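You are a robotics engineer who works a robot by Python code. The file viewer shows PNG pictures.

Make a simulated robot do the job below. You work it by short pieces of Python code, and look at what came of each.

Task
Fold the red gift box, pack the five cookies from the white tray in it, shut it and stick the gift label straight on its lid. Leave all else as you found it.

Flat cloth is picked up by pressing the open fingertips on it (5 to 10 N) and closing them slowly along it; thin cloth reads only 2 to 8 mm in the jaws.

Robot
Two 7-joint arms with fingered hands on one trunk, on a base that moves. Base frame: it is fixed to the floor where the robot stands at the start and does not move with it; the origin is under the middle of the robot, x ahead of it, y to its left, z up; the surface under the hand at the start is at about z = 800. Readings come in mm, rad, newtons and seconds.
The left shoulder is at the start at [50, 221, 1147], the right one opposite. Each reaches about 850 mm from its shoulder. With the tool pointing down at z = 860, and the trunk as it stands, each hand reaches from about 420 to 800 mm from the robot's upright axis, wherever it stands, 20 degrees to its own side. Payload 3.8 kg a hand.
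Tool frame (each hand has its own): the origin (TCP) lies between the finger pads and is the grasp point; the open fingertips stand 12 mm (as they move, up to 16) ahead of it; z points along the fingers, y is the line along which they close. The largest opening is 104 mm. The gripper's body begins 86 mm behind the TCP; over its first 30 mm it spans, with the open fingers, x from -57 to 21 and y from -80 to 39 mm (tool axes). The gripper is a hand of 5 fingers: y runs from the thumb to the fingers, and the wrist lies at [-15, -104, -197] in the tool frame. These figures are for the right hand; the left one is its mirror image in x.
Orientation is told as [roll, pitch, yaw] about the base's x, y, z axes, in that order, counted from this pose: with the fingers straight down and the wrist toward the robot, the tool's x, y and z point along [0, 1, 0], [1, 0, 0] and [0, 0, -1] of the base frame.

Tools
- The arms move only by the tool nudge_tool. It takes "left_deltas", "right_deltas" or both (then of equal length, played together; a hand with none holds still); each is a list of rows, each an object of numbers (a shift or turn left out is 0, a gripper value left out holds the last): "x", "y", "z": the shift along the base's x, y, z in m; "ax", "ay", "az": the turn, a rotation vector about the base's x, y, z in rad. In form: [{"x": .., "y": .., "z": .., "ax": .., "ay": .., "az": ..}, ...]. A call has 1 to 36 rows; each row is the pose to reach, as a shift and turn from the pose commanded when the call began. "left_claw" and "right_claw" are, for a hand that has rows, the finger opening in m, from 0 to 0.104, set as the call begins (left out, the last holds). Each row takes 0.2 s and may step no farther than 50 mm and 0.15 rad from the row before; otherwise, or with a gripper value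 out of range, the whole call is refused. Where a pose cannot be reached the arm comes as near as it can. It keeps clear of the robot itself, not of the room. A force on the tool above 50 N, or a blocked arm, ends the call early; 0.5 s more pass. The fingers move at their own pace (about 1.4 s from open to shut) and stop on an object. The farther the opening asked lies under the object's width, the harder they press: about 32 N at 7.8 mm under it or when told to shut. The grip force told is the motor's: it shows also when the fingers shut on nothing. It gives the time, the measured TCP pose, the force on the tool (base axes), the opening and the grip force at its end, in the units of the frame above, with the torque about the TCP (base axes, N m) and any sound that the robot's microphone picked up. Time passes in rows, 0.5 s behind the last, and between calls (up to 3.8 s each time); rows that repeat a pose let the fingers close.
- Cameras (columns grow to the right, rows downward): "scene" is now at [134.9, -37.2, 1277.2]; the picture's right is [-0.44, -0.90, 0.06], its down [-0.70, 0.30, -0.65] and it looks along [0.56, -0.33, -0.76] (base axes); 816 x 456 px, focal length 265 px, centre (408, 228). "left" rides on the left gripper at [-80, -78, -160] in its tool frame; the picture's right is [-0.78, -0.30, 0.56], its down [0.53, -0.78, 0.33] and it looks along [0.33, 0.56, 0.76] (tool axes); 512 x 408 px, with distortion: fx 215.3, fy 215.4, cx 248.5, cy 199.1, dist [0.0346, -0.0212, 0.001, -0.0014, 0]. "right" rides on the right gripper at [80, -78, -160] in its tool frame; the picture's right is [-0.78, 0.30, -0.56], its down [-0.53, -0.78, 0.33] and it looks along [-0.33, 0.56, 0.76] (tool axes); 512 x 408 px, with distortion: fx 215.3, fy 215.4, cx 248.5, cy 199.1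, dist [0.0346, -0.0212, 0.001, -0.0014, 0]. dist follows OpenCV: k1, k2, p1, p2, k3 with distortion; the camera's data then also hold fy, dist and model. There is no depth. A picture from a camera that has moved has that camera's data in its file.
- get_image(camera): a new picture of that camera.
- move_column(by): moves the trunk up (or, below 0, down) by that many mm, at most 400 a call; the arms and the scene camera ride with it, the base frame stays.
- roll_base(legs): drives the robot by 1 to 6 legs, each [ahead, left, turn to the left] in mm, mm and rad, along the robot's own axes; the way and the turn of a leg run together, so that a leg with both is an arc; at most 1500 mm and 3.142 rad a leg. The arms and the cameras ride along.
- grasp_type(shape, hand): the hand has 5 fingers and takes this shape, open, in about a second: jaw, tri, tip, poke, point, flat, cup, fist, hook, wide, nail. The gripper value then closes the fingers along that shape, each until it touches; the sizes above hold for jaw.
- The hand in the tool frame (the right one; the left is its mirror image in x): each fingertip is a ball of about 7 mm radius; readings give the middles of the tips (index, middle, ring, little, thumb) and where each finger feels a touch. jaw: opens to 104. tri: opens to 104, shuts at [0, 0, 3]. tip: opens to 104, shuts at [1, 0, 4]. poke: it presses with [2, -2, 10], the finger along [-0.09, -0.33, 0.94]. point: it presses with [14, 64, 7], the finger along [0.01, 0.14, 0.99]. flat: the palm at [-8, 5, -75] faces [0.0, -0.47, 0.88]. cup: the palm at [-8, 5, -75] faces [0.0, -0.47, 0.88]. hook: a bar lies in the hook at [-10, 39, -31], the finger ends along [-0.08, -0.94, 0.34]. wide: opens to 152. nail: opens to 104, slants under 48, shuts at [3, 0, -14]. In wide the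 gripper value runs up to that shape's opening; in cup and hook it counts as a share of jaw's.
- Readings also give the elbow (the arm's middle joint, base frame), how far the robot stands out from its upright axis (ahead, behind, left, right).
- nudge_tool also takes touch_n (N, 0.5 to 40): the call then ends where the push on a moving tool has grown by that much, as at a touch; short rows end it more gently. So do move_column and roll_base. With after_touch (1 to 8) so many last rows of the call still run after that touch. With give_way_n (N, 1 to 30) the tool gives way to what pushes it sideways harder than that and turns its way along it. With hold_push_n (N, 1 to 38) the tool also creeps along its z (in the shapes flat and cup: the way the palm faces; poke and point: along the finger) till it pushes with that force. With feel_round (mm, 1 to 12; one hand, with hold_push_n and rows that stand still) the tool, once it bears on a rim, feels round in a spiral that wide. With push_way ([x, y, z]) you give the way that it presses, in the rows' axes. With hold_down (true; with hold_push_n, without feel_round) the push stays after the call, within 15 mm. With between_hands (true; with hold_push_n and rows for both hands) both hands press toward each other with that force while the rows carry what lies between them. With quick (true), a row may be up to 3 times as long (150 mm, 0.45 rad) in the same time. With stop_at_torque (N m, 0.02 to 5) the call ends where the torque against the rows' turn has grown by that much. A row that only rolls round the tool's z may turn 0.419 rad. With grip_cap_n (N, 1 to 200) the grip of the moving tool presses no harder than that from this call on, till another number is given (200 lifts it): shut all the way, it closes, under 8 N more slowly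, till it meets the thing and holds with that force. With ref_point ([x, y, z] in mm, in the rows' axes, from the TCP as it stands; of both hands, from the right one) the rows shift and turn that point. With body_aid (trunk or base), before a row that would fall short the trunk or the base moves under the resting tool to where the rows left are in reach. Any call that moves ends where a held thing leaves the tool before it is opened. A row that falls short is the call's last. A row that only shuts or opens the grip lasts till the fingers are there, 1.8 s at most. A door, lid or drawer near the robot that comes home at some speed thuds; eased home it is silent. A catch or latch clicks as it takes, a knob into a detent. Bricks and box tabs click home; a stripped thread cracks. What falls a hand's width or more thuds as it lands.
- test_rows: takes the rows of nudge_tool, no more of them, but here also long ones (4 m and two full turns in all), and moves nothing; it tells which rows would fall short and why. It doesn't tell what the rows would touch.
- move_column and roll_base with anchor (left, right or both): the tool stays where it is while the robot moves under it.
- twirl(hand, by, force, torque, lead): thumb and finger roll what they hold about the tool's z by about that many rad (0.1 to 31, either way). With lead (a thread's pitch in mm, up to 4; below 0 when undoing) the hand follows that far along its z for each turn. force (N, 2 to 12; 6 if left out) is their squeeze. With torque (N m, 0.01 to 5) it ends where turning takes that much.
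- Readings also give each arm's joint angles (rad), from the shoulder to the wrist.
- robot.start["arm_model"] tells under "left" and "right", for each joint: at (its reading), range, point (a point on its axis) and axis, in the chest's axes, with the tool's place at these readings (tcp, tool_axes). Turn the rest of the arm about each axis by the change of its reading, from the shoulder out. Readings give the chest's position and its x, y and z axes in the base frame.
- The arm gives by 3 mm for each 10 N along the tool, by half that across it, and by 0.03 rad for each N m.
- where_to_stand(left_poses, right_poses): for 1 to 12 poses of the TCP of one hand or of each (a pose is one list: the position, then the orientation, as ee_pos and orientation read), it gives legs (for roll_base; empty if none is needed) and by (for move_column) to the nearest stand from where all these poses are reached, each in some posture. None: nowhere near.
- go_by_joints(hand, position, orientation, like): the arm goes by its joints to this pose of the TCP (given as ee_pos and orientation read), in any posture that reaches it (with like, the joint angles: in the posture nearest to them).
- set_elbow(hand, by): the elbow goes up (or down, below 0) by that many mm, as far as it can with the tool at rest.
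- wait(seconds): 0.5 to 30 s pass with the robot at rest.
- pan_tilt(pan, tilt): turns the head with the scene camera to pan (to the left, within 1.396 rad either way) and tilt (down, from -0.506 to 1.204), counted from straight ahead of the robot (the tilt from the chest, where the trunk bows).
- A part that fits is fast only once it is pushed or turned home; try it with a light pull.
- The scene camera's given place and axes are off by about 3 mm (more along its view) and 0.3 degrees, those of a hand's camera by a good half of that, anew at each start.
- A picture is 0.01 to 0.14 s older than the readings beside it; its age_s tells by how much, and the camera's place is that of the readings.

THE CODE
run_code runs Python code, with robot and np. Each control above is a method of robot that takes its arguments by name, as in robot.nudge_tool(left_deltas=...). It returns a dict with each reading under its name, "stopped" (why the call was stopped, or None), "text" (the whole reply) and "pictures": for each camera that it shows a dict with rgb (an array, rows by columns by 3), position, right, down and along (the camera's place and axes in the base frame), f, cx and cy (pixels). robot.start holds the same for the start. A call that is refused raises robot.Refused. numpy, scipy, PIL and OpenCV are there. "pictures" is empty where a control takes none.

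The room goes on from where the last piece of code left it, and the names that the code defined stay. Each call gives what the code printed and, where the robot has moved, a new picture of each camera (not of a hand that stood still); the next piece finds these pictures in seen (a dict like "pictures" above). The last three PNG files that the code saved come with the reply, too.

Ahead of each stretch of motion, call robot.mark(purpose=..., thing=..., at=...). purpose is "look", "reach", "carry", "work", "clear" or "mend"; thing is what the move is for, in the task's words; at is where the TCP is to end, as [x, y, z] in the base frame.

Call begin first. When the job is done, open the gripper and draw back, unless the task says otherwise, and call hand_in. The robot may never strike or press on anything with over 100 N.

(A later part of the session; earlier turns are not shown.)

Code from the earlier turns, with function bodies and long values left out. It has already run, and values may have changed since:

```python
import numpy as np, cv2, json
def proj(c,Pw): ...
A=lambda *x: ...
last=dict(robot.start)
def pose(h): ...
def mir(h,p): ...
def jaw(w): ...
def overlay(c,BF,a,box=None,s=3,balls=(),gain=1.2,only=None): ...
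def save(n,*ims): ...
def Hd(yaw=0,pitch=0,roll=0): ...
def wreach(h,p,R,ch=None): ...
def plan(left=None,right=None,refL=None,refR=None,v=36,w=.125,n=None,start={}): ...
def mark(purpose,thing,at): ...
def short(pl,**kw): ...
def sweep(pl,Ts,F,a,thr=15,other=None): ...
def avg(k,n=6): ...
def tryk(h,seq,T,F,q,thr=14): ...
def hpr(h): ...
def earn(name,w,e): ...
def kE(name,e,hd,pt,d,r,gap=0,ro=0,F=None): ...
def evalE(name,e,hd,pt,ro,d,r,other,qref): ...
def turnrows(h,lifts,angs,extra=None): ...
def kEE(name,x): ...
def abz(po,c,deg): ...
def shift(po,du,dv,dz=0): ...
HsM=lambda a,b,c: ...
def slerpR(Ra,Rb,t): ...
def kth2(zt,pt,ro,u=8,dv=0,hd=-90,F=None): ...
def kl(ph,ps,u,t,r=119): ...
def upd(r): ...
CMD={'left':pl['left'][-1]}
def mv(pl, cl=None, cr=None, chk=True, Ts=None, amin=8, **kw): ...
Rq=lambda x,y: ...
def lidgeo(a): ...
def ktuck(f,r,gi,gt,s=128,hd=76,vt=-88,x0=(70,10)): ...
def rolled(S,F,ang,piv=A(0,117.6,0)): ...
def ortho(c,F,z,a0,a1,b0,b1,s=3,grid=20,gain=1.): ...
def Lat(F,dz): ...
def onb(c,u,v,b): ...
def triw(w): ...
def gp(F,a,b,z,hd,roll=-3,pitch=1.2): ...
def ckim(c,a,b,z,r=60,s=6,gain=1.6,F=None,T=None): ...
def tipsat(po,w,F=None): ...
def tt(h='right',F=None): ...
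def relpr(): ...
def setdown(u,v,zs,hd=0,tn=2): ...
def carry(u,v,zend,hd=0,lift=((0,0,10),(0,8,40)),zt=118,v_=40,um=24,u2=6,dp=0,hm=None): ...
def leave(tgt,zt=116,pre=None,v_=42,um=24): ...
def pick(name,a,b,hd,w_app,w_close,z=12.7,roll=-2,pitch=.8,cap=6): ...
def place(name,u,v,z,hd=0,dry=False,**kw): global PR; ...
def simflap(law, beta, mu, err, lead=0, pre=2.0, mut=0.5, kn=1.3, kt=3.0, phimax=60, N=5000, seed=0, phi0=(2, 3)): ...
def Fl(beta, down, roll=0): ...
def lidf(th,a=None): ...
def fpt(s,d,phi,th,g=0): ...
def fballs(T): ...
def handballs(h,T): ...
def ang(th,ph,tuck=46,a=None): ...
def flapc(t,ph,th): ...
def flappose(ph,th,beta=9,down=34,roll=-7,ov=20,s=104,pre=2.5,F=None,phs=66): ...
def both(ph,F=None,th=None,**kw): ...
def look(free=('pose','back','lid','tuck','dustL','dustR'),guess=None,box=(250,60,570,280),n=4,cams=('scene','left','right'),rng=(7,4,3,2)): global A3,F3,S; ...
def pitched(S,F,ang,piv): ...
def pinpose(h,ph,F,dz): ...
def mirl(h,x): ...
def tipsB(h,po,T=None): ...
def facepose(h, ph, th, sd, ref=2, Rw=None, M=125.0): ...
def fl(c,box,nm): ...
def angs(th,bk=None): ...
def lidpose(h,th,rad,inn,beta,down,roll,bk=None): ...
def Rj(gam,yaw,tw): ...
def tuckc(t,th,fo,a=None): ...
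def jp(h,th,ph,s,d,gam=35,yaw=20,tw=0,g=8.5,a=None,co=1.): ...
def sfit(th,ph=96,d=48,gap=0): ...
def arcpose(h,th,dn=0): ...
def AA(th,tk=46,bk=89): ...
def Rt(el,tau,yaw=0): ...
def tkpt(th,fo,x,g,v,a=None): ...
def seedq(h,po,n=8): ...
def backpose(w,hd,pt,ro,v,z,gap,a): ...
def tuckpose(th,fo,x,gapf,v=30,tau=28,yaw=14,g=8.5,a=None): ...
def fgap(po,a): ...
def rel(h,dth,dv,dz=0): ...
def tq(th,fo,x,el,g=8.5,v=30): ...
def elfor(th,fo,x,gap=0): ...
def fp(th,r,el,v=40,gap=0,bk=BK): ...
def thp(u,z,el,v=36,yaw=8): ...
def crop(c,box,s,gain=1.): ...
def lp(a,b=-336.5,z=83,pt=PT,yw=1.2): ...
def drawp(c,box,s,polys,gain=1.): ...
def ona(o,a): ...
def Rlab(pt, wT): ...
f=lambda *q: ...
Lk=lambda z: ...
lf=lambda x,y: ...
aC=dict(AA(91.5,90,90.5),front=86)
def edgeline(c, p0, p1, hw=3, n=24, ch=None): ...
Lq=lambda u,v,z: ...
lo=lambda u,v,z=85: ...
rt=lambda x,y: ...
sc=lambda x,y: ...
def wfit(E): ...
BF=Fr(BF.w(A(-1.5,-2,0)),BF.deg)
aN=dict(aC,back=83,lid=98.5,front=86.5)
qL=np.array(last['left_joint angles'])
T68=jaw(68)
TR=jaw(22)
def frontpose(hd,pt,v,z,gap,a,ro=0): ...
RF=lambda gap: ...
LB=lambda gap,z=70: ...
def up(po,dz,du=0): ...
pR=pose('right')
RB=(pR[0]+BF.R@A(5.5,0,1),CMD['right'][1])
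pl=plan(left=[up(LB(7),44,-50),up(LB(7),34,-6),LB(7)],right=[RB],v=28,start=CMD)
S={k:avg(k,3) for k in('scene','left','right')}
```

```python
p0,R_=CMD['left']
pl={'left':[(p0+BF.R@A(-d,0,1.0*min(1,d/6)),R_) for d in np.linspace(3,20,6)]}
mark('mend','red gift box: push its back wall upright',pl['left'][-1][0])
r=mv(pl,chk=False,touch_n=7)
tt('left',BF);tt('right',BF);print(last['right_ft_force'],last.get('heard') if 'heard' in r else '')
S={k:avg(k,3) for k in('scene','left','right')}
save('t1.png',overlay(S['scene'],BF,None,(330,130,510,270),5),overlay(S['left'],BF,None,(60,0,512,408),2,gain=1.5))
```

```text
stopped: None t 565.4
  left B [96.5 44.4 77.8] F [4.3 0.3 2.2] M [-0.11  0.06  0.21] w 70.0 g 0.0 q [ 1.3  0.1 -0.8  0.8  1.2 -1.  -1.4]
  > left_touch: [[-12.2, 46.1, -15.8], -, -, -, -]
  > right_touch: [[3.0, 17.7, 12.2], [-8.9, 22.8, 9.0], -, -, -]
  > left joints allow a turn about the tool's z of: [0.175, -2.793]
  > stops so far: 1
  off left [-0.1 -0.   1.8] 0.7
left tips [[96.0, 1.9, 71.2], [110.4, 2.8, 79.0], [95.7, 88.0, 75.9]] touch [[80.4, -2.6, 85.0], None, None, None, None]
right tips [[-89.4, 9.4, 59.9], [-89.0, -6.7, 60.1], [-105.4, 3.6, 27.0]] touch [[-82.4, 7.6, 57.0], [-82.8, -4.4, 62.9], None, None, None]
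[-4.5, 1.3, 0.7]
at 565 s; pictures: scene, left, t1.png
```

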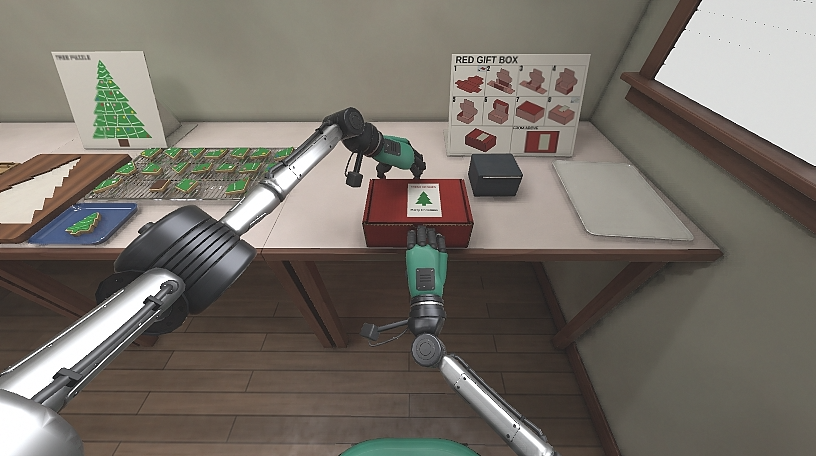

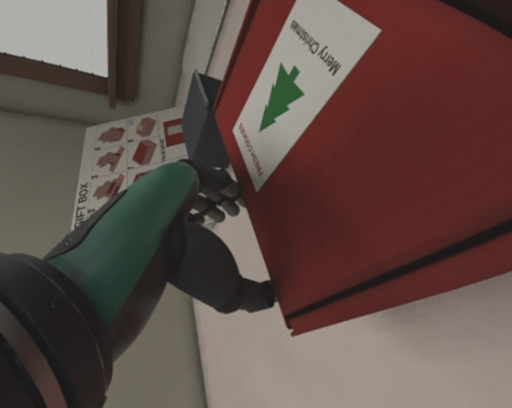

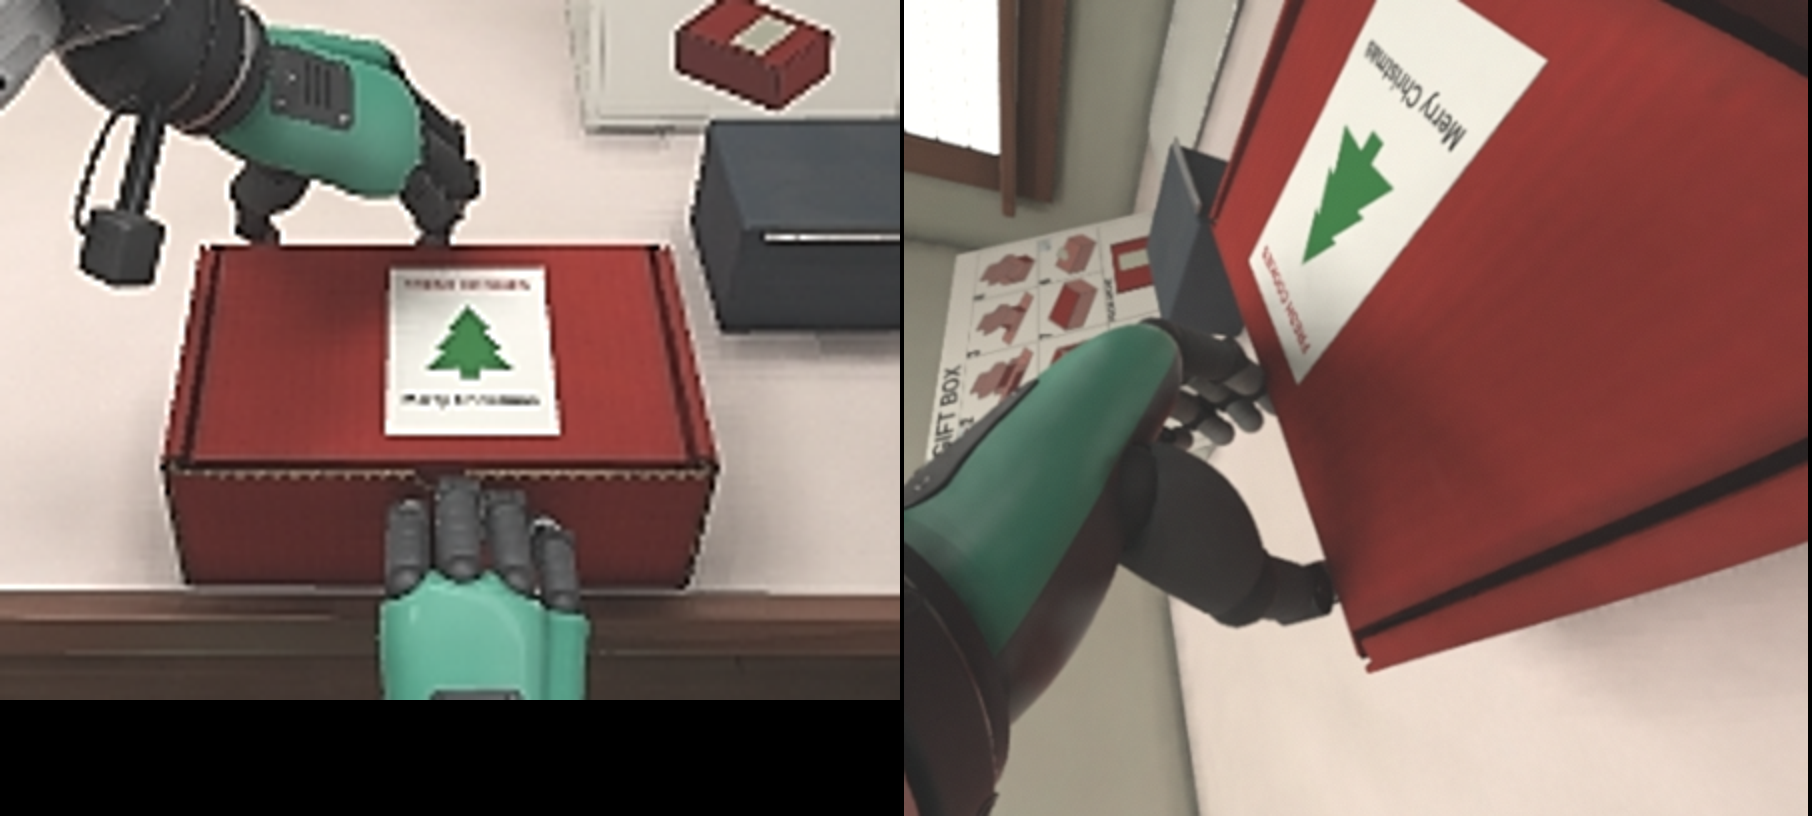

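```python
aN2=dict(aC,back=88,lid=93,front=87)
look(free=('pose','back','lid','front'),guess=aN2,box=(340,150,500,270))
for z in(84,):
    save('t3.png',ortho(S['scene'],BF,z,-110,110,-140,140,s=4,grid=10,gain=1.3))
```

```text
fit: table [  75.7 -113.9    0.5] yaw -0.97 {'back': '81.5±0.6', 'lid': '95.8±0.6', 'front': '93.0±0.7'} {'scene': 297, 'left': 93, 'right': 45} med 0.5
at 565 s; pictures: t1.png, t2.png, t3.png
```

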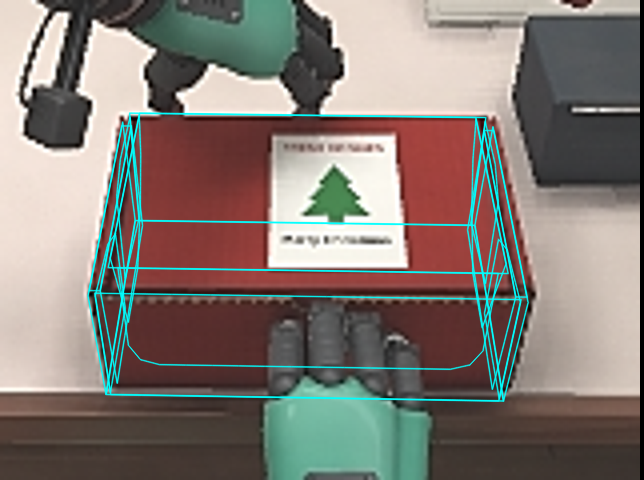

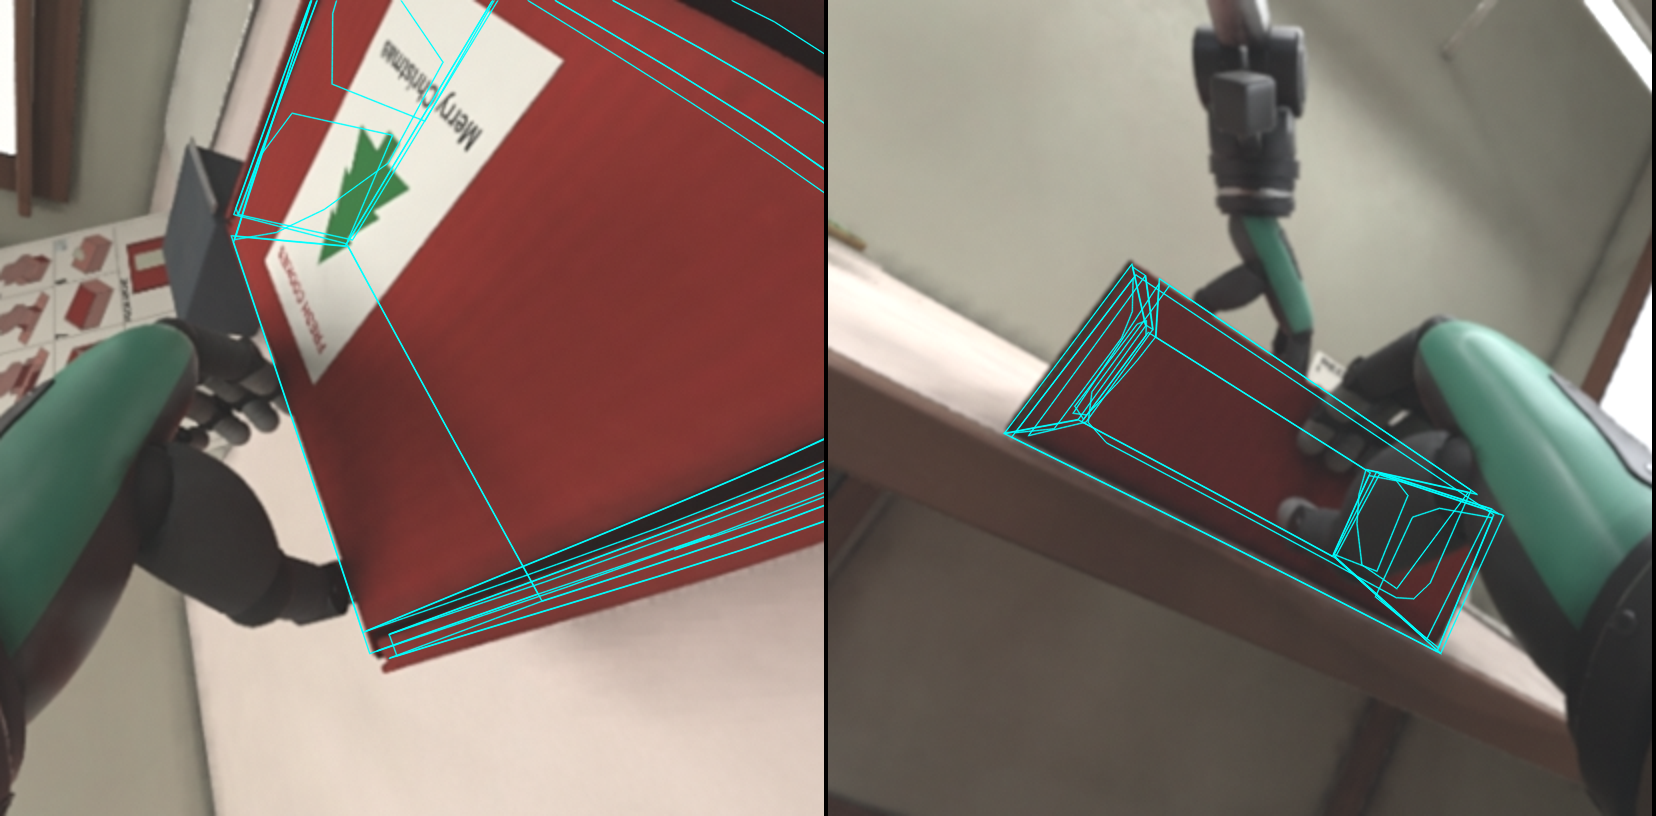

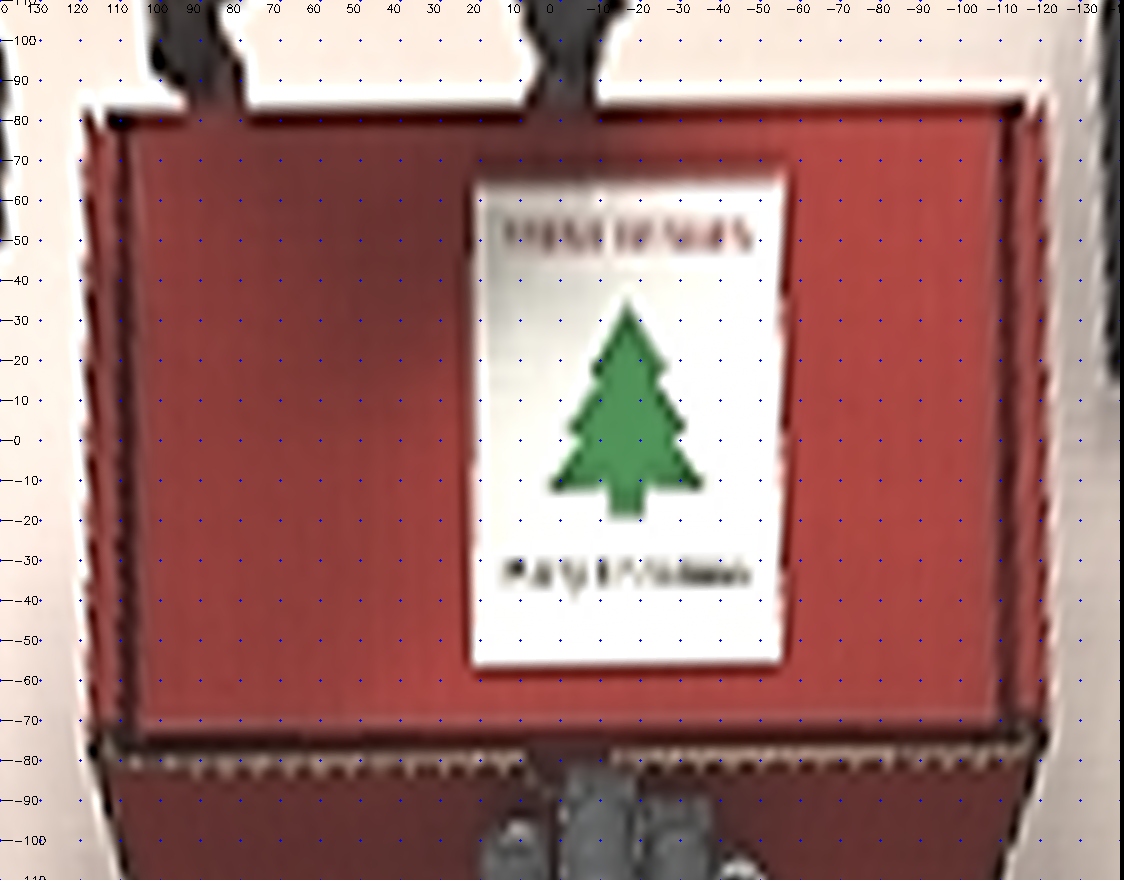

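```python
p0,R_=CMD['left']
pl={'left':[(p0+BF.R@A(-d,0,0),R_) for d in (2.5,5,7,7)]}
mark('mend','red gift box: push its back wall upright',pl['left'][-1][0])
r=mv(pl,chk=False,touch_n=7)
tt('left',BF);tt('right',BF);print(last['right_ft_force'])
S={k:avg(k,4) for k in('scene','left','right')}
save('t1.png',overlay(S['left'],BF,None,(60,0,512,408),2,gain=1.5),overlay(S['right'],BF,None,(0,60,400,408),2,gain=1.5))
save('t3.png',ortho(S['scene'],BF,84,-110,110,-140,140,s=4,grid=10,gain=1.3))
```

```text
stopped: None t 566.8
  left B [91.1 44.6 77.5] F [5.2 0.1 2.5] M [-0.14  0.09  0.22] w 67.6 g 0.1 q [ 1.2  0.2 -0.8  0.8  1.2 -1.  -1.4]
  > left_touch: [[-12.9, 46.7, -15.0], -, -, -, -]
  > right_touch: [[1.3, 18.2, 12.6], [-10.8, 22.0, 10.1], -, -, -]
  > left joints allow a turn about the tool's z of: [0.349, -2.793]
  > stops so far: 1
  off left [1.5 0.1 1.5] 0.6
left tips [[89.1, 3.7, 70.9], [104.9, 2.9, 78.7], [90.3, 88.1, 75.6]] touch [[74.7, -3.0, 83.7], None, None, None, None]
right tips [[-89.9, 10.1, 59.8], [-90.1, -6.8, 61.2], [-105.4, 3.6, 26.7]] touch [[-81.8, 5.9, 57.0], [-82.1, -6.2, 61.4], None, None, None]
[-3.5, 0.7, 0.7]
at 567 s; pictures: scene, left, t1.png, t3.png
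```

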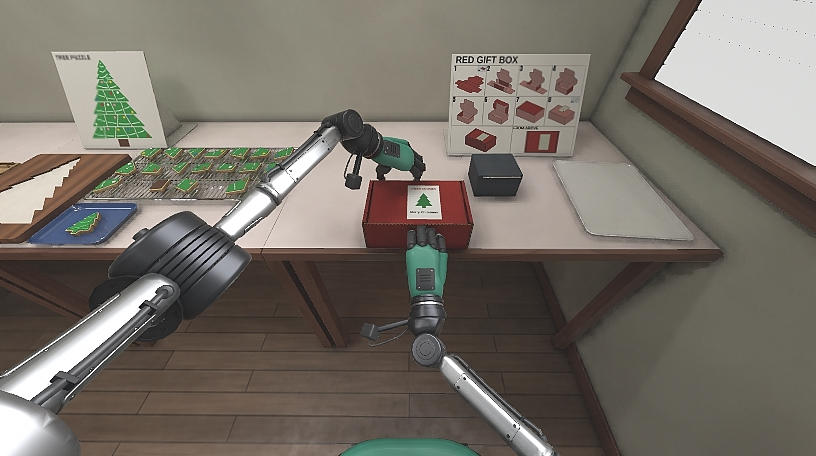

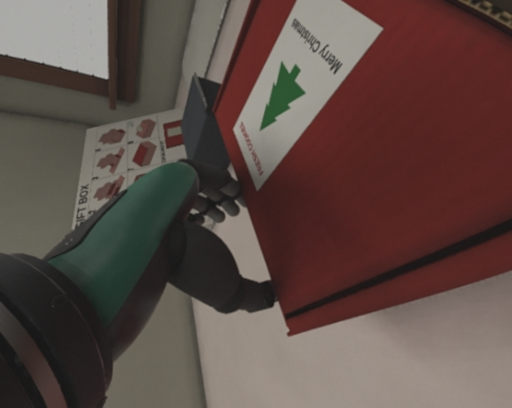

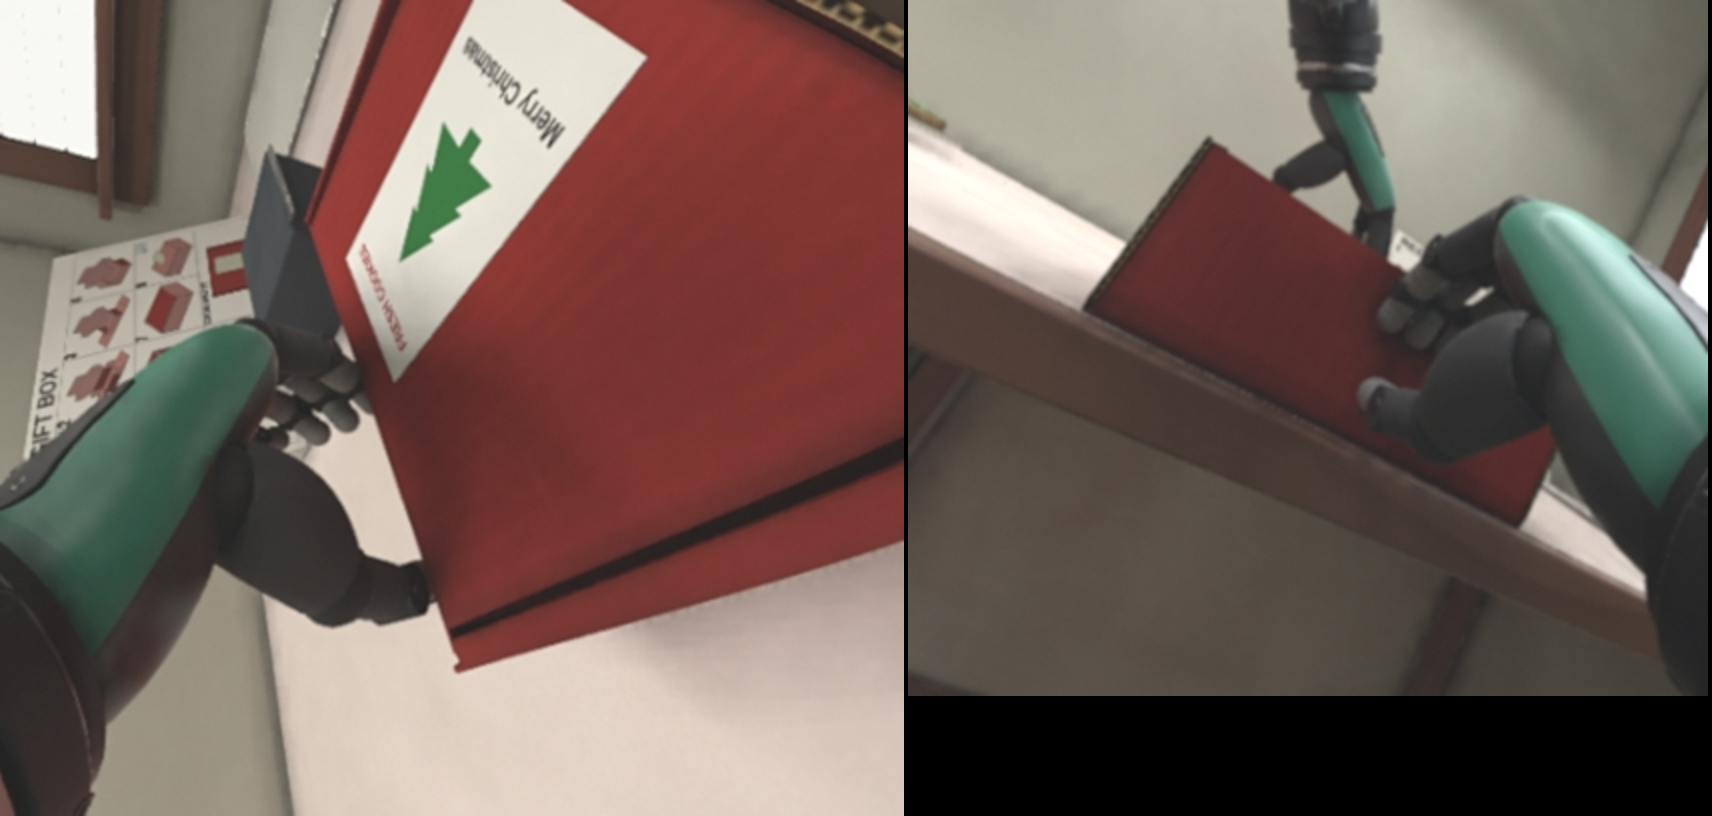

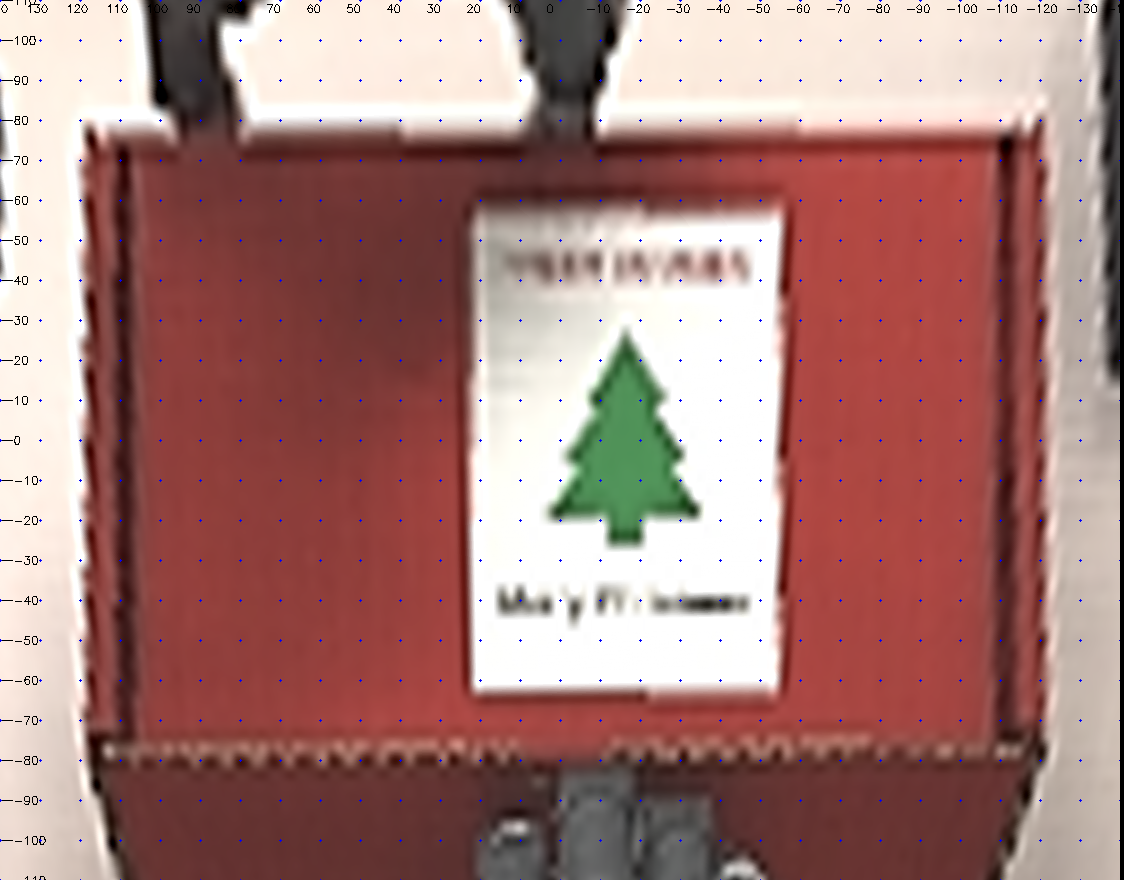

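```python
p0,R_=CMD['left']
k1=(p0+BF.R@A(7,0,5),R_);k2=(p0+BF.R@A(5,4,30),R_);k3=(p0+BF.R@A(-8,14,52),R_)
pl=plan(left=[k1,k2,k3],v=20,start=CMD)
aS=dict(aC,back=91,lid=90.5,front=89)
print(sweep(pl,{'left':T68},BF,aS,thr=10))
mark('clear','red gift box',pl['left'][-1][0])
r=mv(pl,Ts={'left':T68})
tt('left',BF);tt('right',BF);print(last['right_ft_force'])
S={k:avg(k,4) for k in('scene','left','right')}
save('t1.png',overlay(S['left'],BF,None,(60,0,512,408),2,gain=1.5),overlay(S['right'],BF,None,(0,60,400,408),2,gain=1.5))
save('t3.png',ortho(S['scene'],BF,84,-110,110,-140,140,s=4,grid=10,gain=1.3))
```

```text
{'l:back': (2, 'i2', 0), 'l:lid': (2, 'i2', 0), 'hands': (127, 'cam', 'i1', 0)}
stopped: None t 568.4
  left B [ 82.3  58.6 127.8] F [0.2 0.7 0.9] M [ 0.06 -0.01 -0.03] w 70.1 g 0.0 q [ 1.3  0.3 -0.9  1.   1.3 -1.1 -1.3]
  > left joints allow a turn about the tool's z of: [0.524, -2.967]
  > stops so far: 1
left tips [[80.5, 16.9, 121.1], [95.8, 16.8, 128.8], [82.0, 102.1, 126.1]] touch [None, None, None, None, None]
right tips [[-87.6, 10.4, 59.4], [-87.3, -6.3, 60.5], [-103.1, 3.9, 26.3]] touch [None, None, None, None, None]
[-0.1, 0.0, 0.1]
at 568 s; pictures: scene, left, t1.png, t3.png
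```

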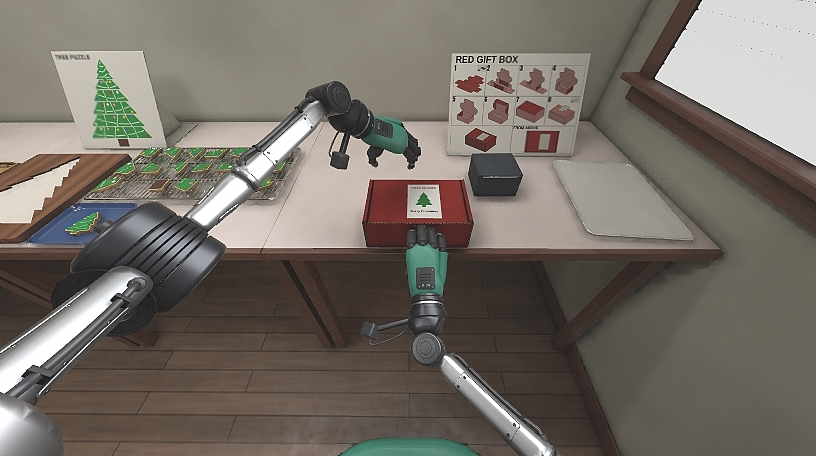

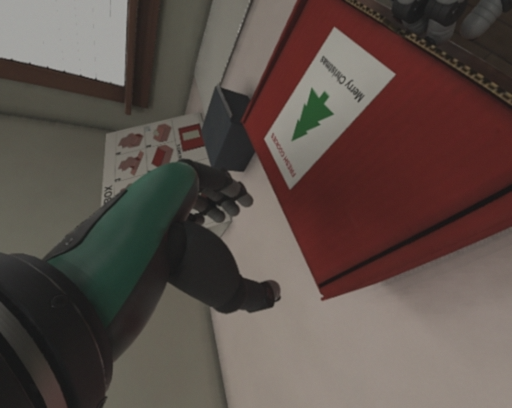

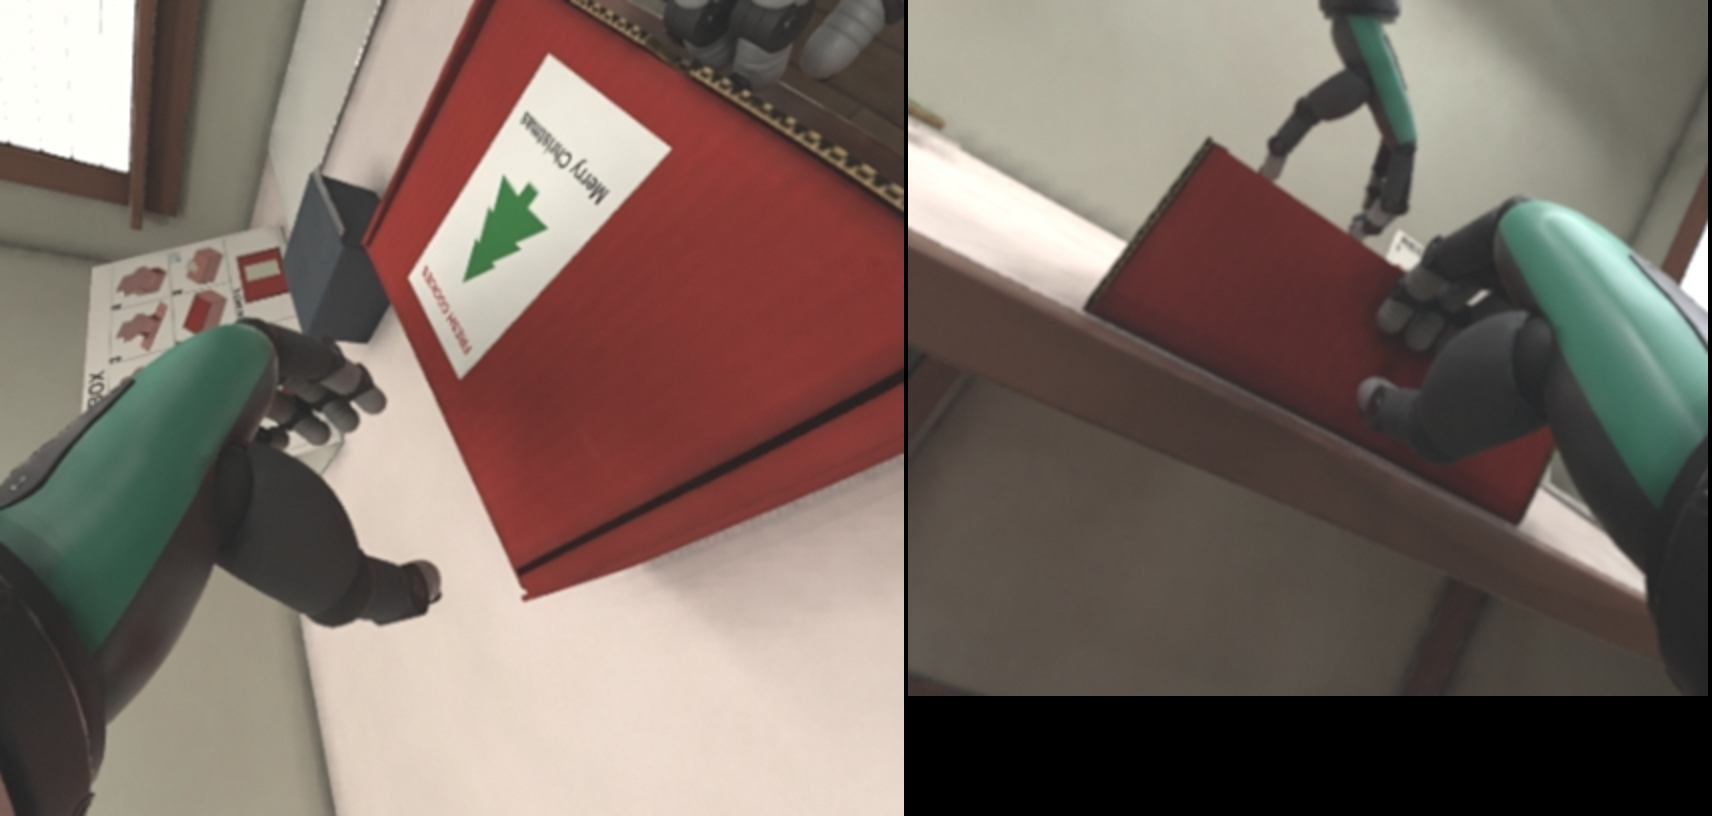

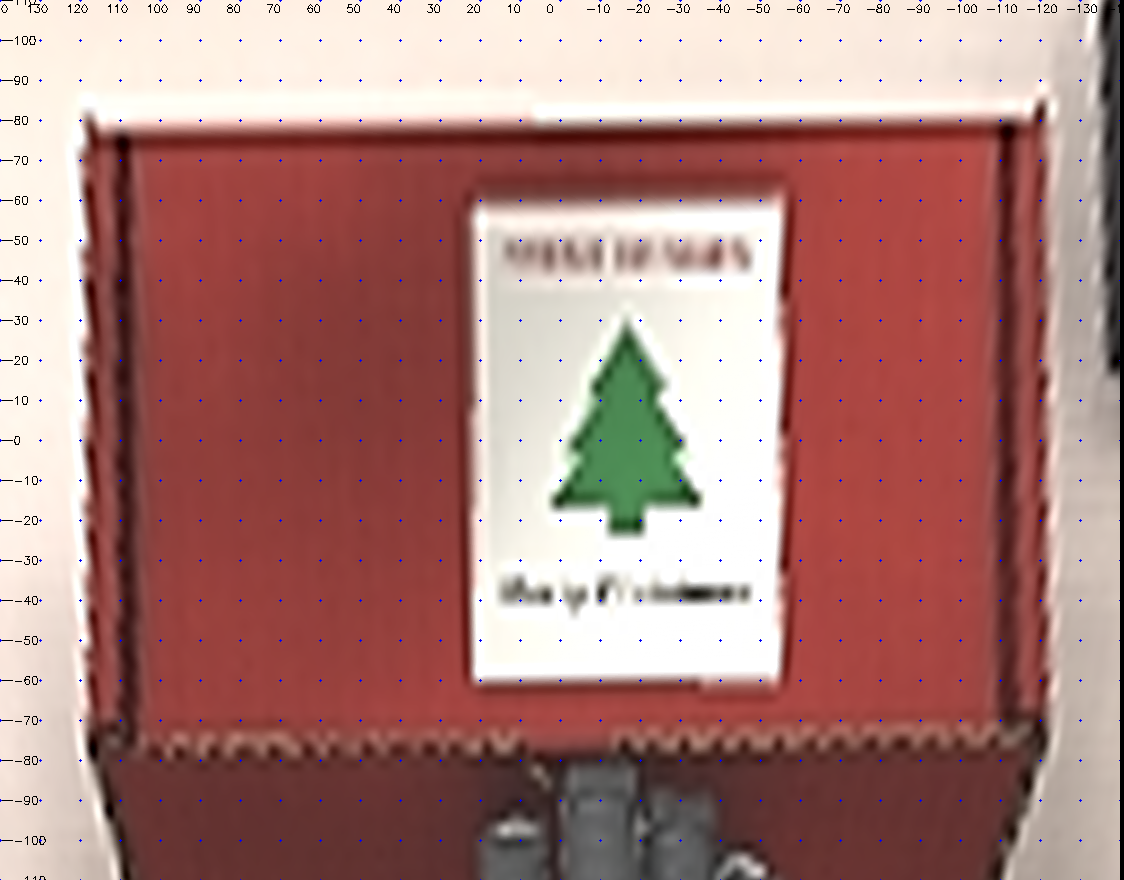

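```python
from scipy.ndimage import map_coordinates as mc
def labelcorners(c,guess,hw=2.5):
    # guess: 4 pixel corners in order; returns refined rays
    N=[edgeline(c,guess[i],guess[(i+1)%4],hw=hw,ch=(0,1,1))[0] for i in range(4)]
    out=[]
    for i in range(4):
        d=np.cross(N[i-1],N[i]);d/=np.linalg.norm(d);d*=np.sign(d@c['along']);out.append(d)
    return out
gL=[((670+120)/2,149/2),((549+120)/2,54/2),((408+120)/2,277/2),((459+120)/2,379/2)]
gS=[proj(S['scene'],BF.w(A(u,v,84))) for u,v in((-60,22),(-60,-55),(60,-56),(59,21))]
gS=[np.ravel(g) for g in gS]
dl=labelcorners(S['left'],gL);ds=labelcorners(S['scene'],gS,1.5)
C=[]
for a_,b_ in zip(dl,ds):
    M=np.zeros((3,3));bb=np.zeros(3)
    for o,d in((np.array(S['left']['position']),a_),(np.array(S['scene']['position']),b_)):
        m=np.eye(3)-np.outer(d,d);M+=m;bb+=m@o
    p=np.linalg.solve(M,bb);C.append(BF.l(p));print(BF.l(p).round(1),np.linalg.norm(np.cross(p-S['left']['position'],a_)).round(1))
C=np.array(C);print('sides',[np.linalg.norm(C[i]-C[(i+1)%4]).round(1) for i in range(4)])
save('t1.png',overlay(S['left'],BF,None,(300,0,512,160),6,gain=1.8))
```

```text
[-61.6  22.7  85. ] 0.6
[-61.3 -54.3  84.7] 1.1
[ 52.6 -54.1  88.1] 0.8
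[54.1 21.4 86.3] 0.7
sides [np.float64(77.0), np.float64(113.9), np.float64(75.5), np.float64(115.8)]
at 568 s; pictures: t1.png
```

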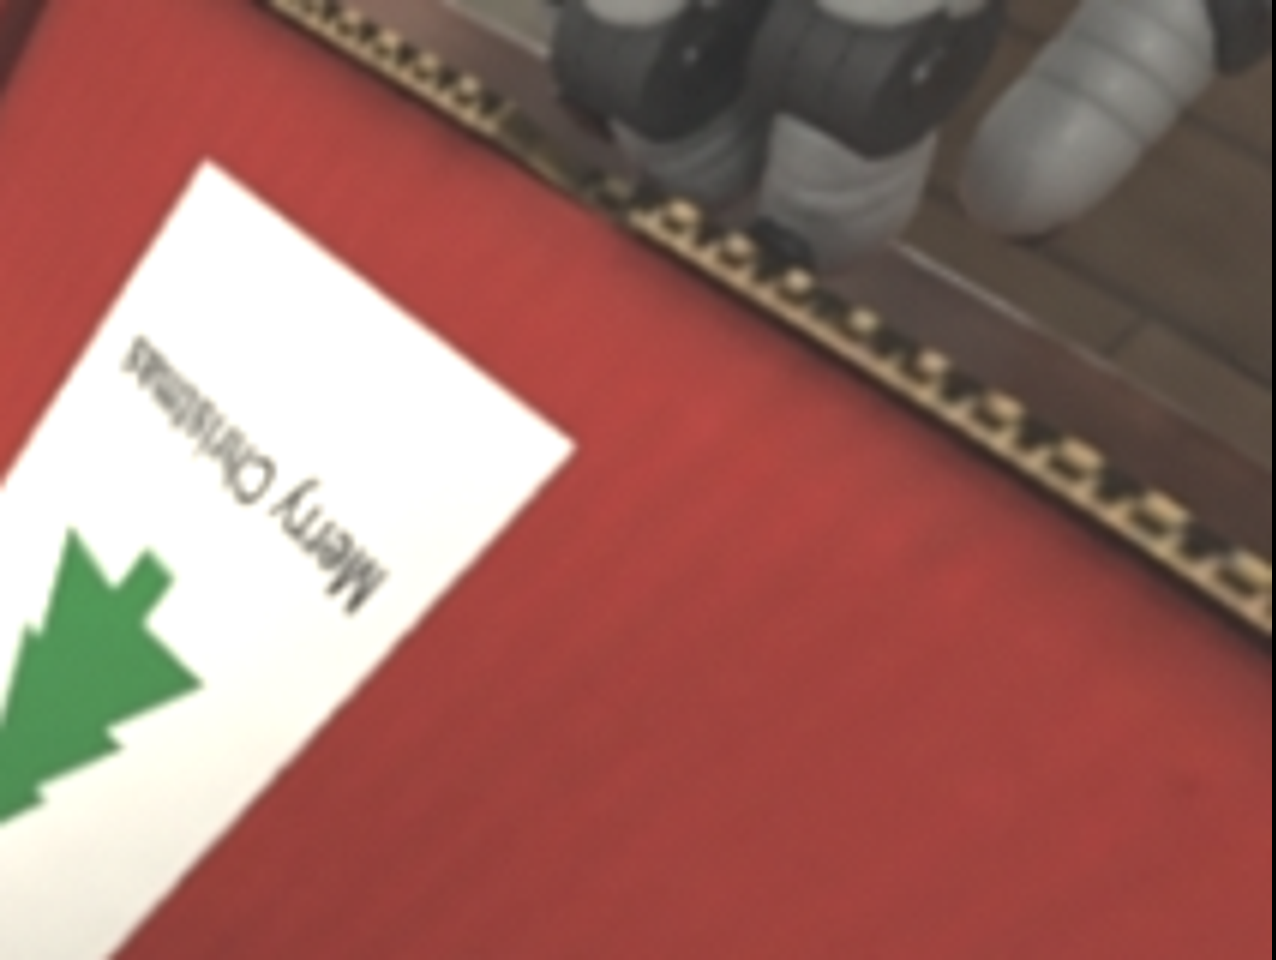

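```python
pR,RR=CMD['right'];pLc,RLc=CMD['left']
pR=pose('right')[0] if np.linalg.norm(pose('right')[0]-pR)>2.5 else pR
ds_=[2,6,11,16,21,25.5,28,28]
Rr=[(pR+BF.R@A(d,0,0),RR) for d in ds_]
Lend=(BF.w(A(-90,215,235)),BF.R@Hd(-55,10,12))
plL=plan(left=[(pLc+BF.R@A(-35,40,40),RLc),Lend],n=len(Rr),start=CMD)
print(len(plL['left']))
pl={'left':plL['left'],'right':Rr}
print(short(pl));print(sweep(pl,{'left':jaw(104),'right':TR},BF,{},thr=25))
print(sweep({'left':pl['left']},{'left':jaw(104)},BF,aS,thr=30))
print(tryk('left',[('',Lend,{})],jaw(104),BF,np.array(last['left_joint angles']),thr=30))
```

```text
8
N=8 every row is in reach
{'r:front': (17, 't1', 0), 'hands': (150, 'i2', 'i2', 2), 'r:base': (18, 't2', 5), 'r:table': (21, 't2', 4)}
{'hands': (157, 'i2', 'i2', 1)}
 [ 1.   1.  -0.5  1.9  1.4 -1.2 -0.4] e 0 0.0 mg 0.57 wr 399 elb [-350.  360.  260.] {}
[ 0.95782049  1.0001061  -0.50272379  1.94589084  1.41634034 -1.23264023
 -0.37882419]
at 568 s; pictures: scene
```

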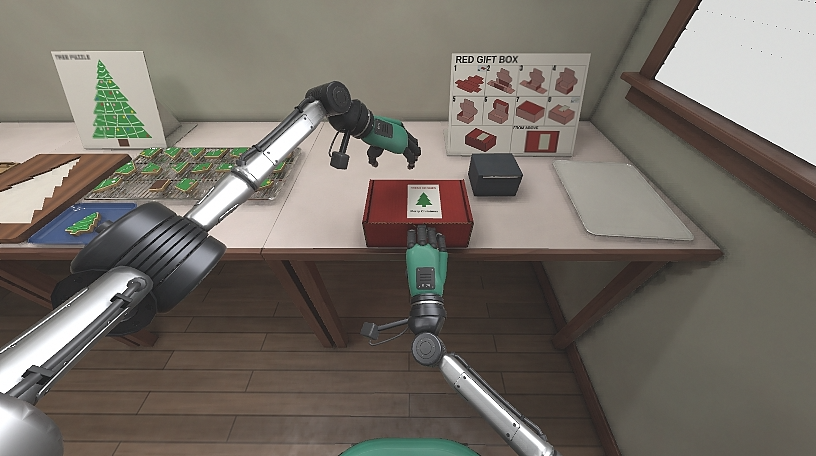

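```python
mark('carry','red gift box: slide it in from the table edge',Rr[-1][0])
r=mv(pl,cl=104,Ts={'left':jaw(104),'right':TR})
tt('right',BF);print(last['right_ft_force'])
S={k:avg(k,4) for k in('scene','left','right')}
save('t1.png',overlay(S['left'],BF,None,(60,0,512,408),2,gain=1.5),overlay(S['right'],BF,None,(0,60,400,408),2,gain=1.5))
save('t3.png',ortho(S['scene'],BF,85,-90,130,-140,140,s=4,grid=10,gain=1.3))
```

```text
stopped: None t 570.5
  left B [-89.9 215.1 235.9] F [-0.1 -0.4  0. ] M [ 0.03 -0.03 -0.02] w 101.4 g 0.1 q [ 1.   1.  -0.5  2.   1.4 -1.2 -0.4]
  right B [-70.8   3.6  46.6] F [-0.3 -0.2 -0.8] M [ 0.01 -0.02  0.  ] w 21.7 g 0.1 q [ 0.2  0.2 -0.8  1.7  1.4  0.8 -1.3]
  > right_touch: [[2.0, 19.0, 11.7], -, -, -, -]
  > left joints allow a turn about the tool's z of: [2.793, -2.967]
  > right joints allow a turn about the tool's z of: [0.873, -1.571]
  > stops so far: 1
right tips [[-60.0, 9.7, 60.9], [-59.7, -7.0, 62.0], [-75.6, 3.2, 27.8]] touch [[-52.4, 6.2, 59.2], None, None, None, None]
[-0.4, -0.1, -0.8]
at 570 s; pictures: scene, right, left, t1.png, t3.png
```

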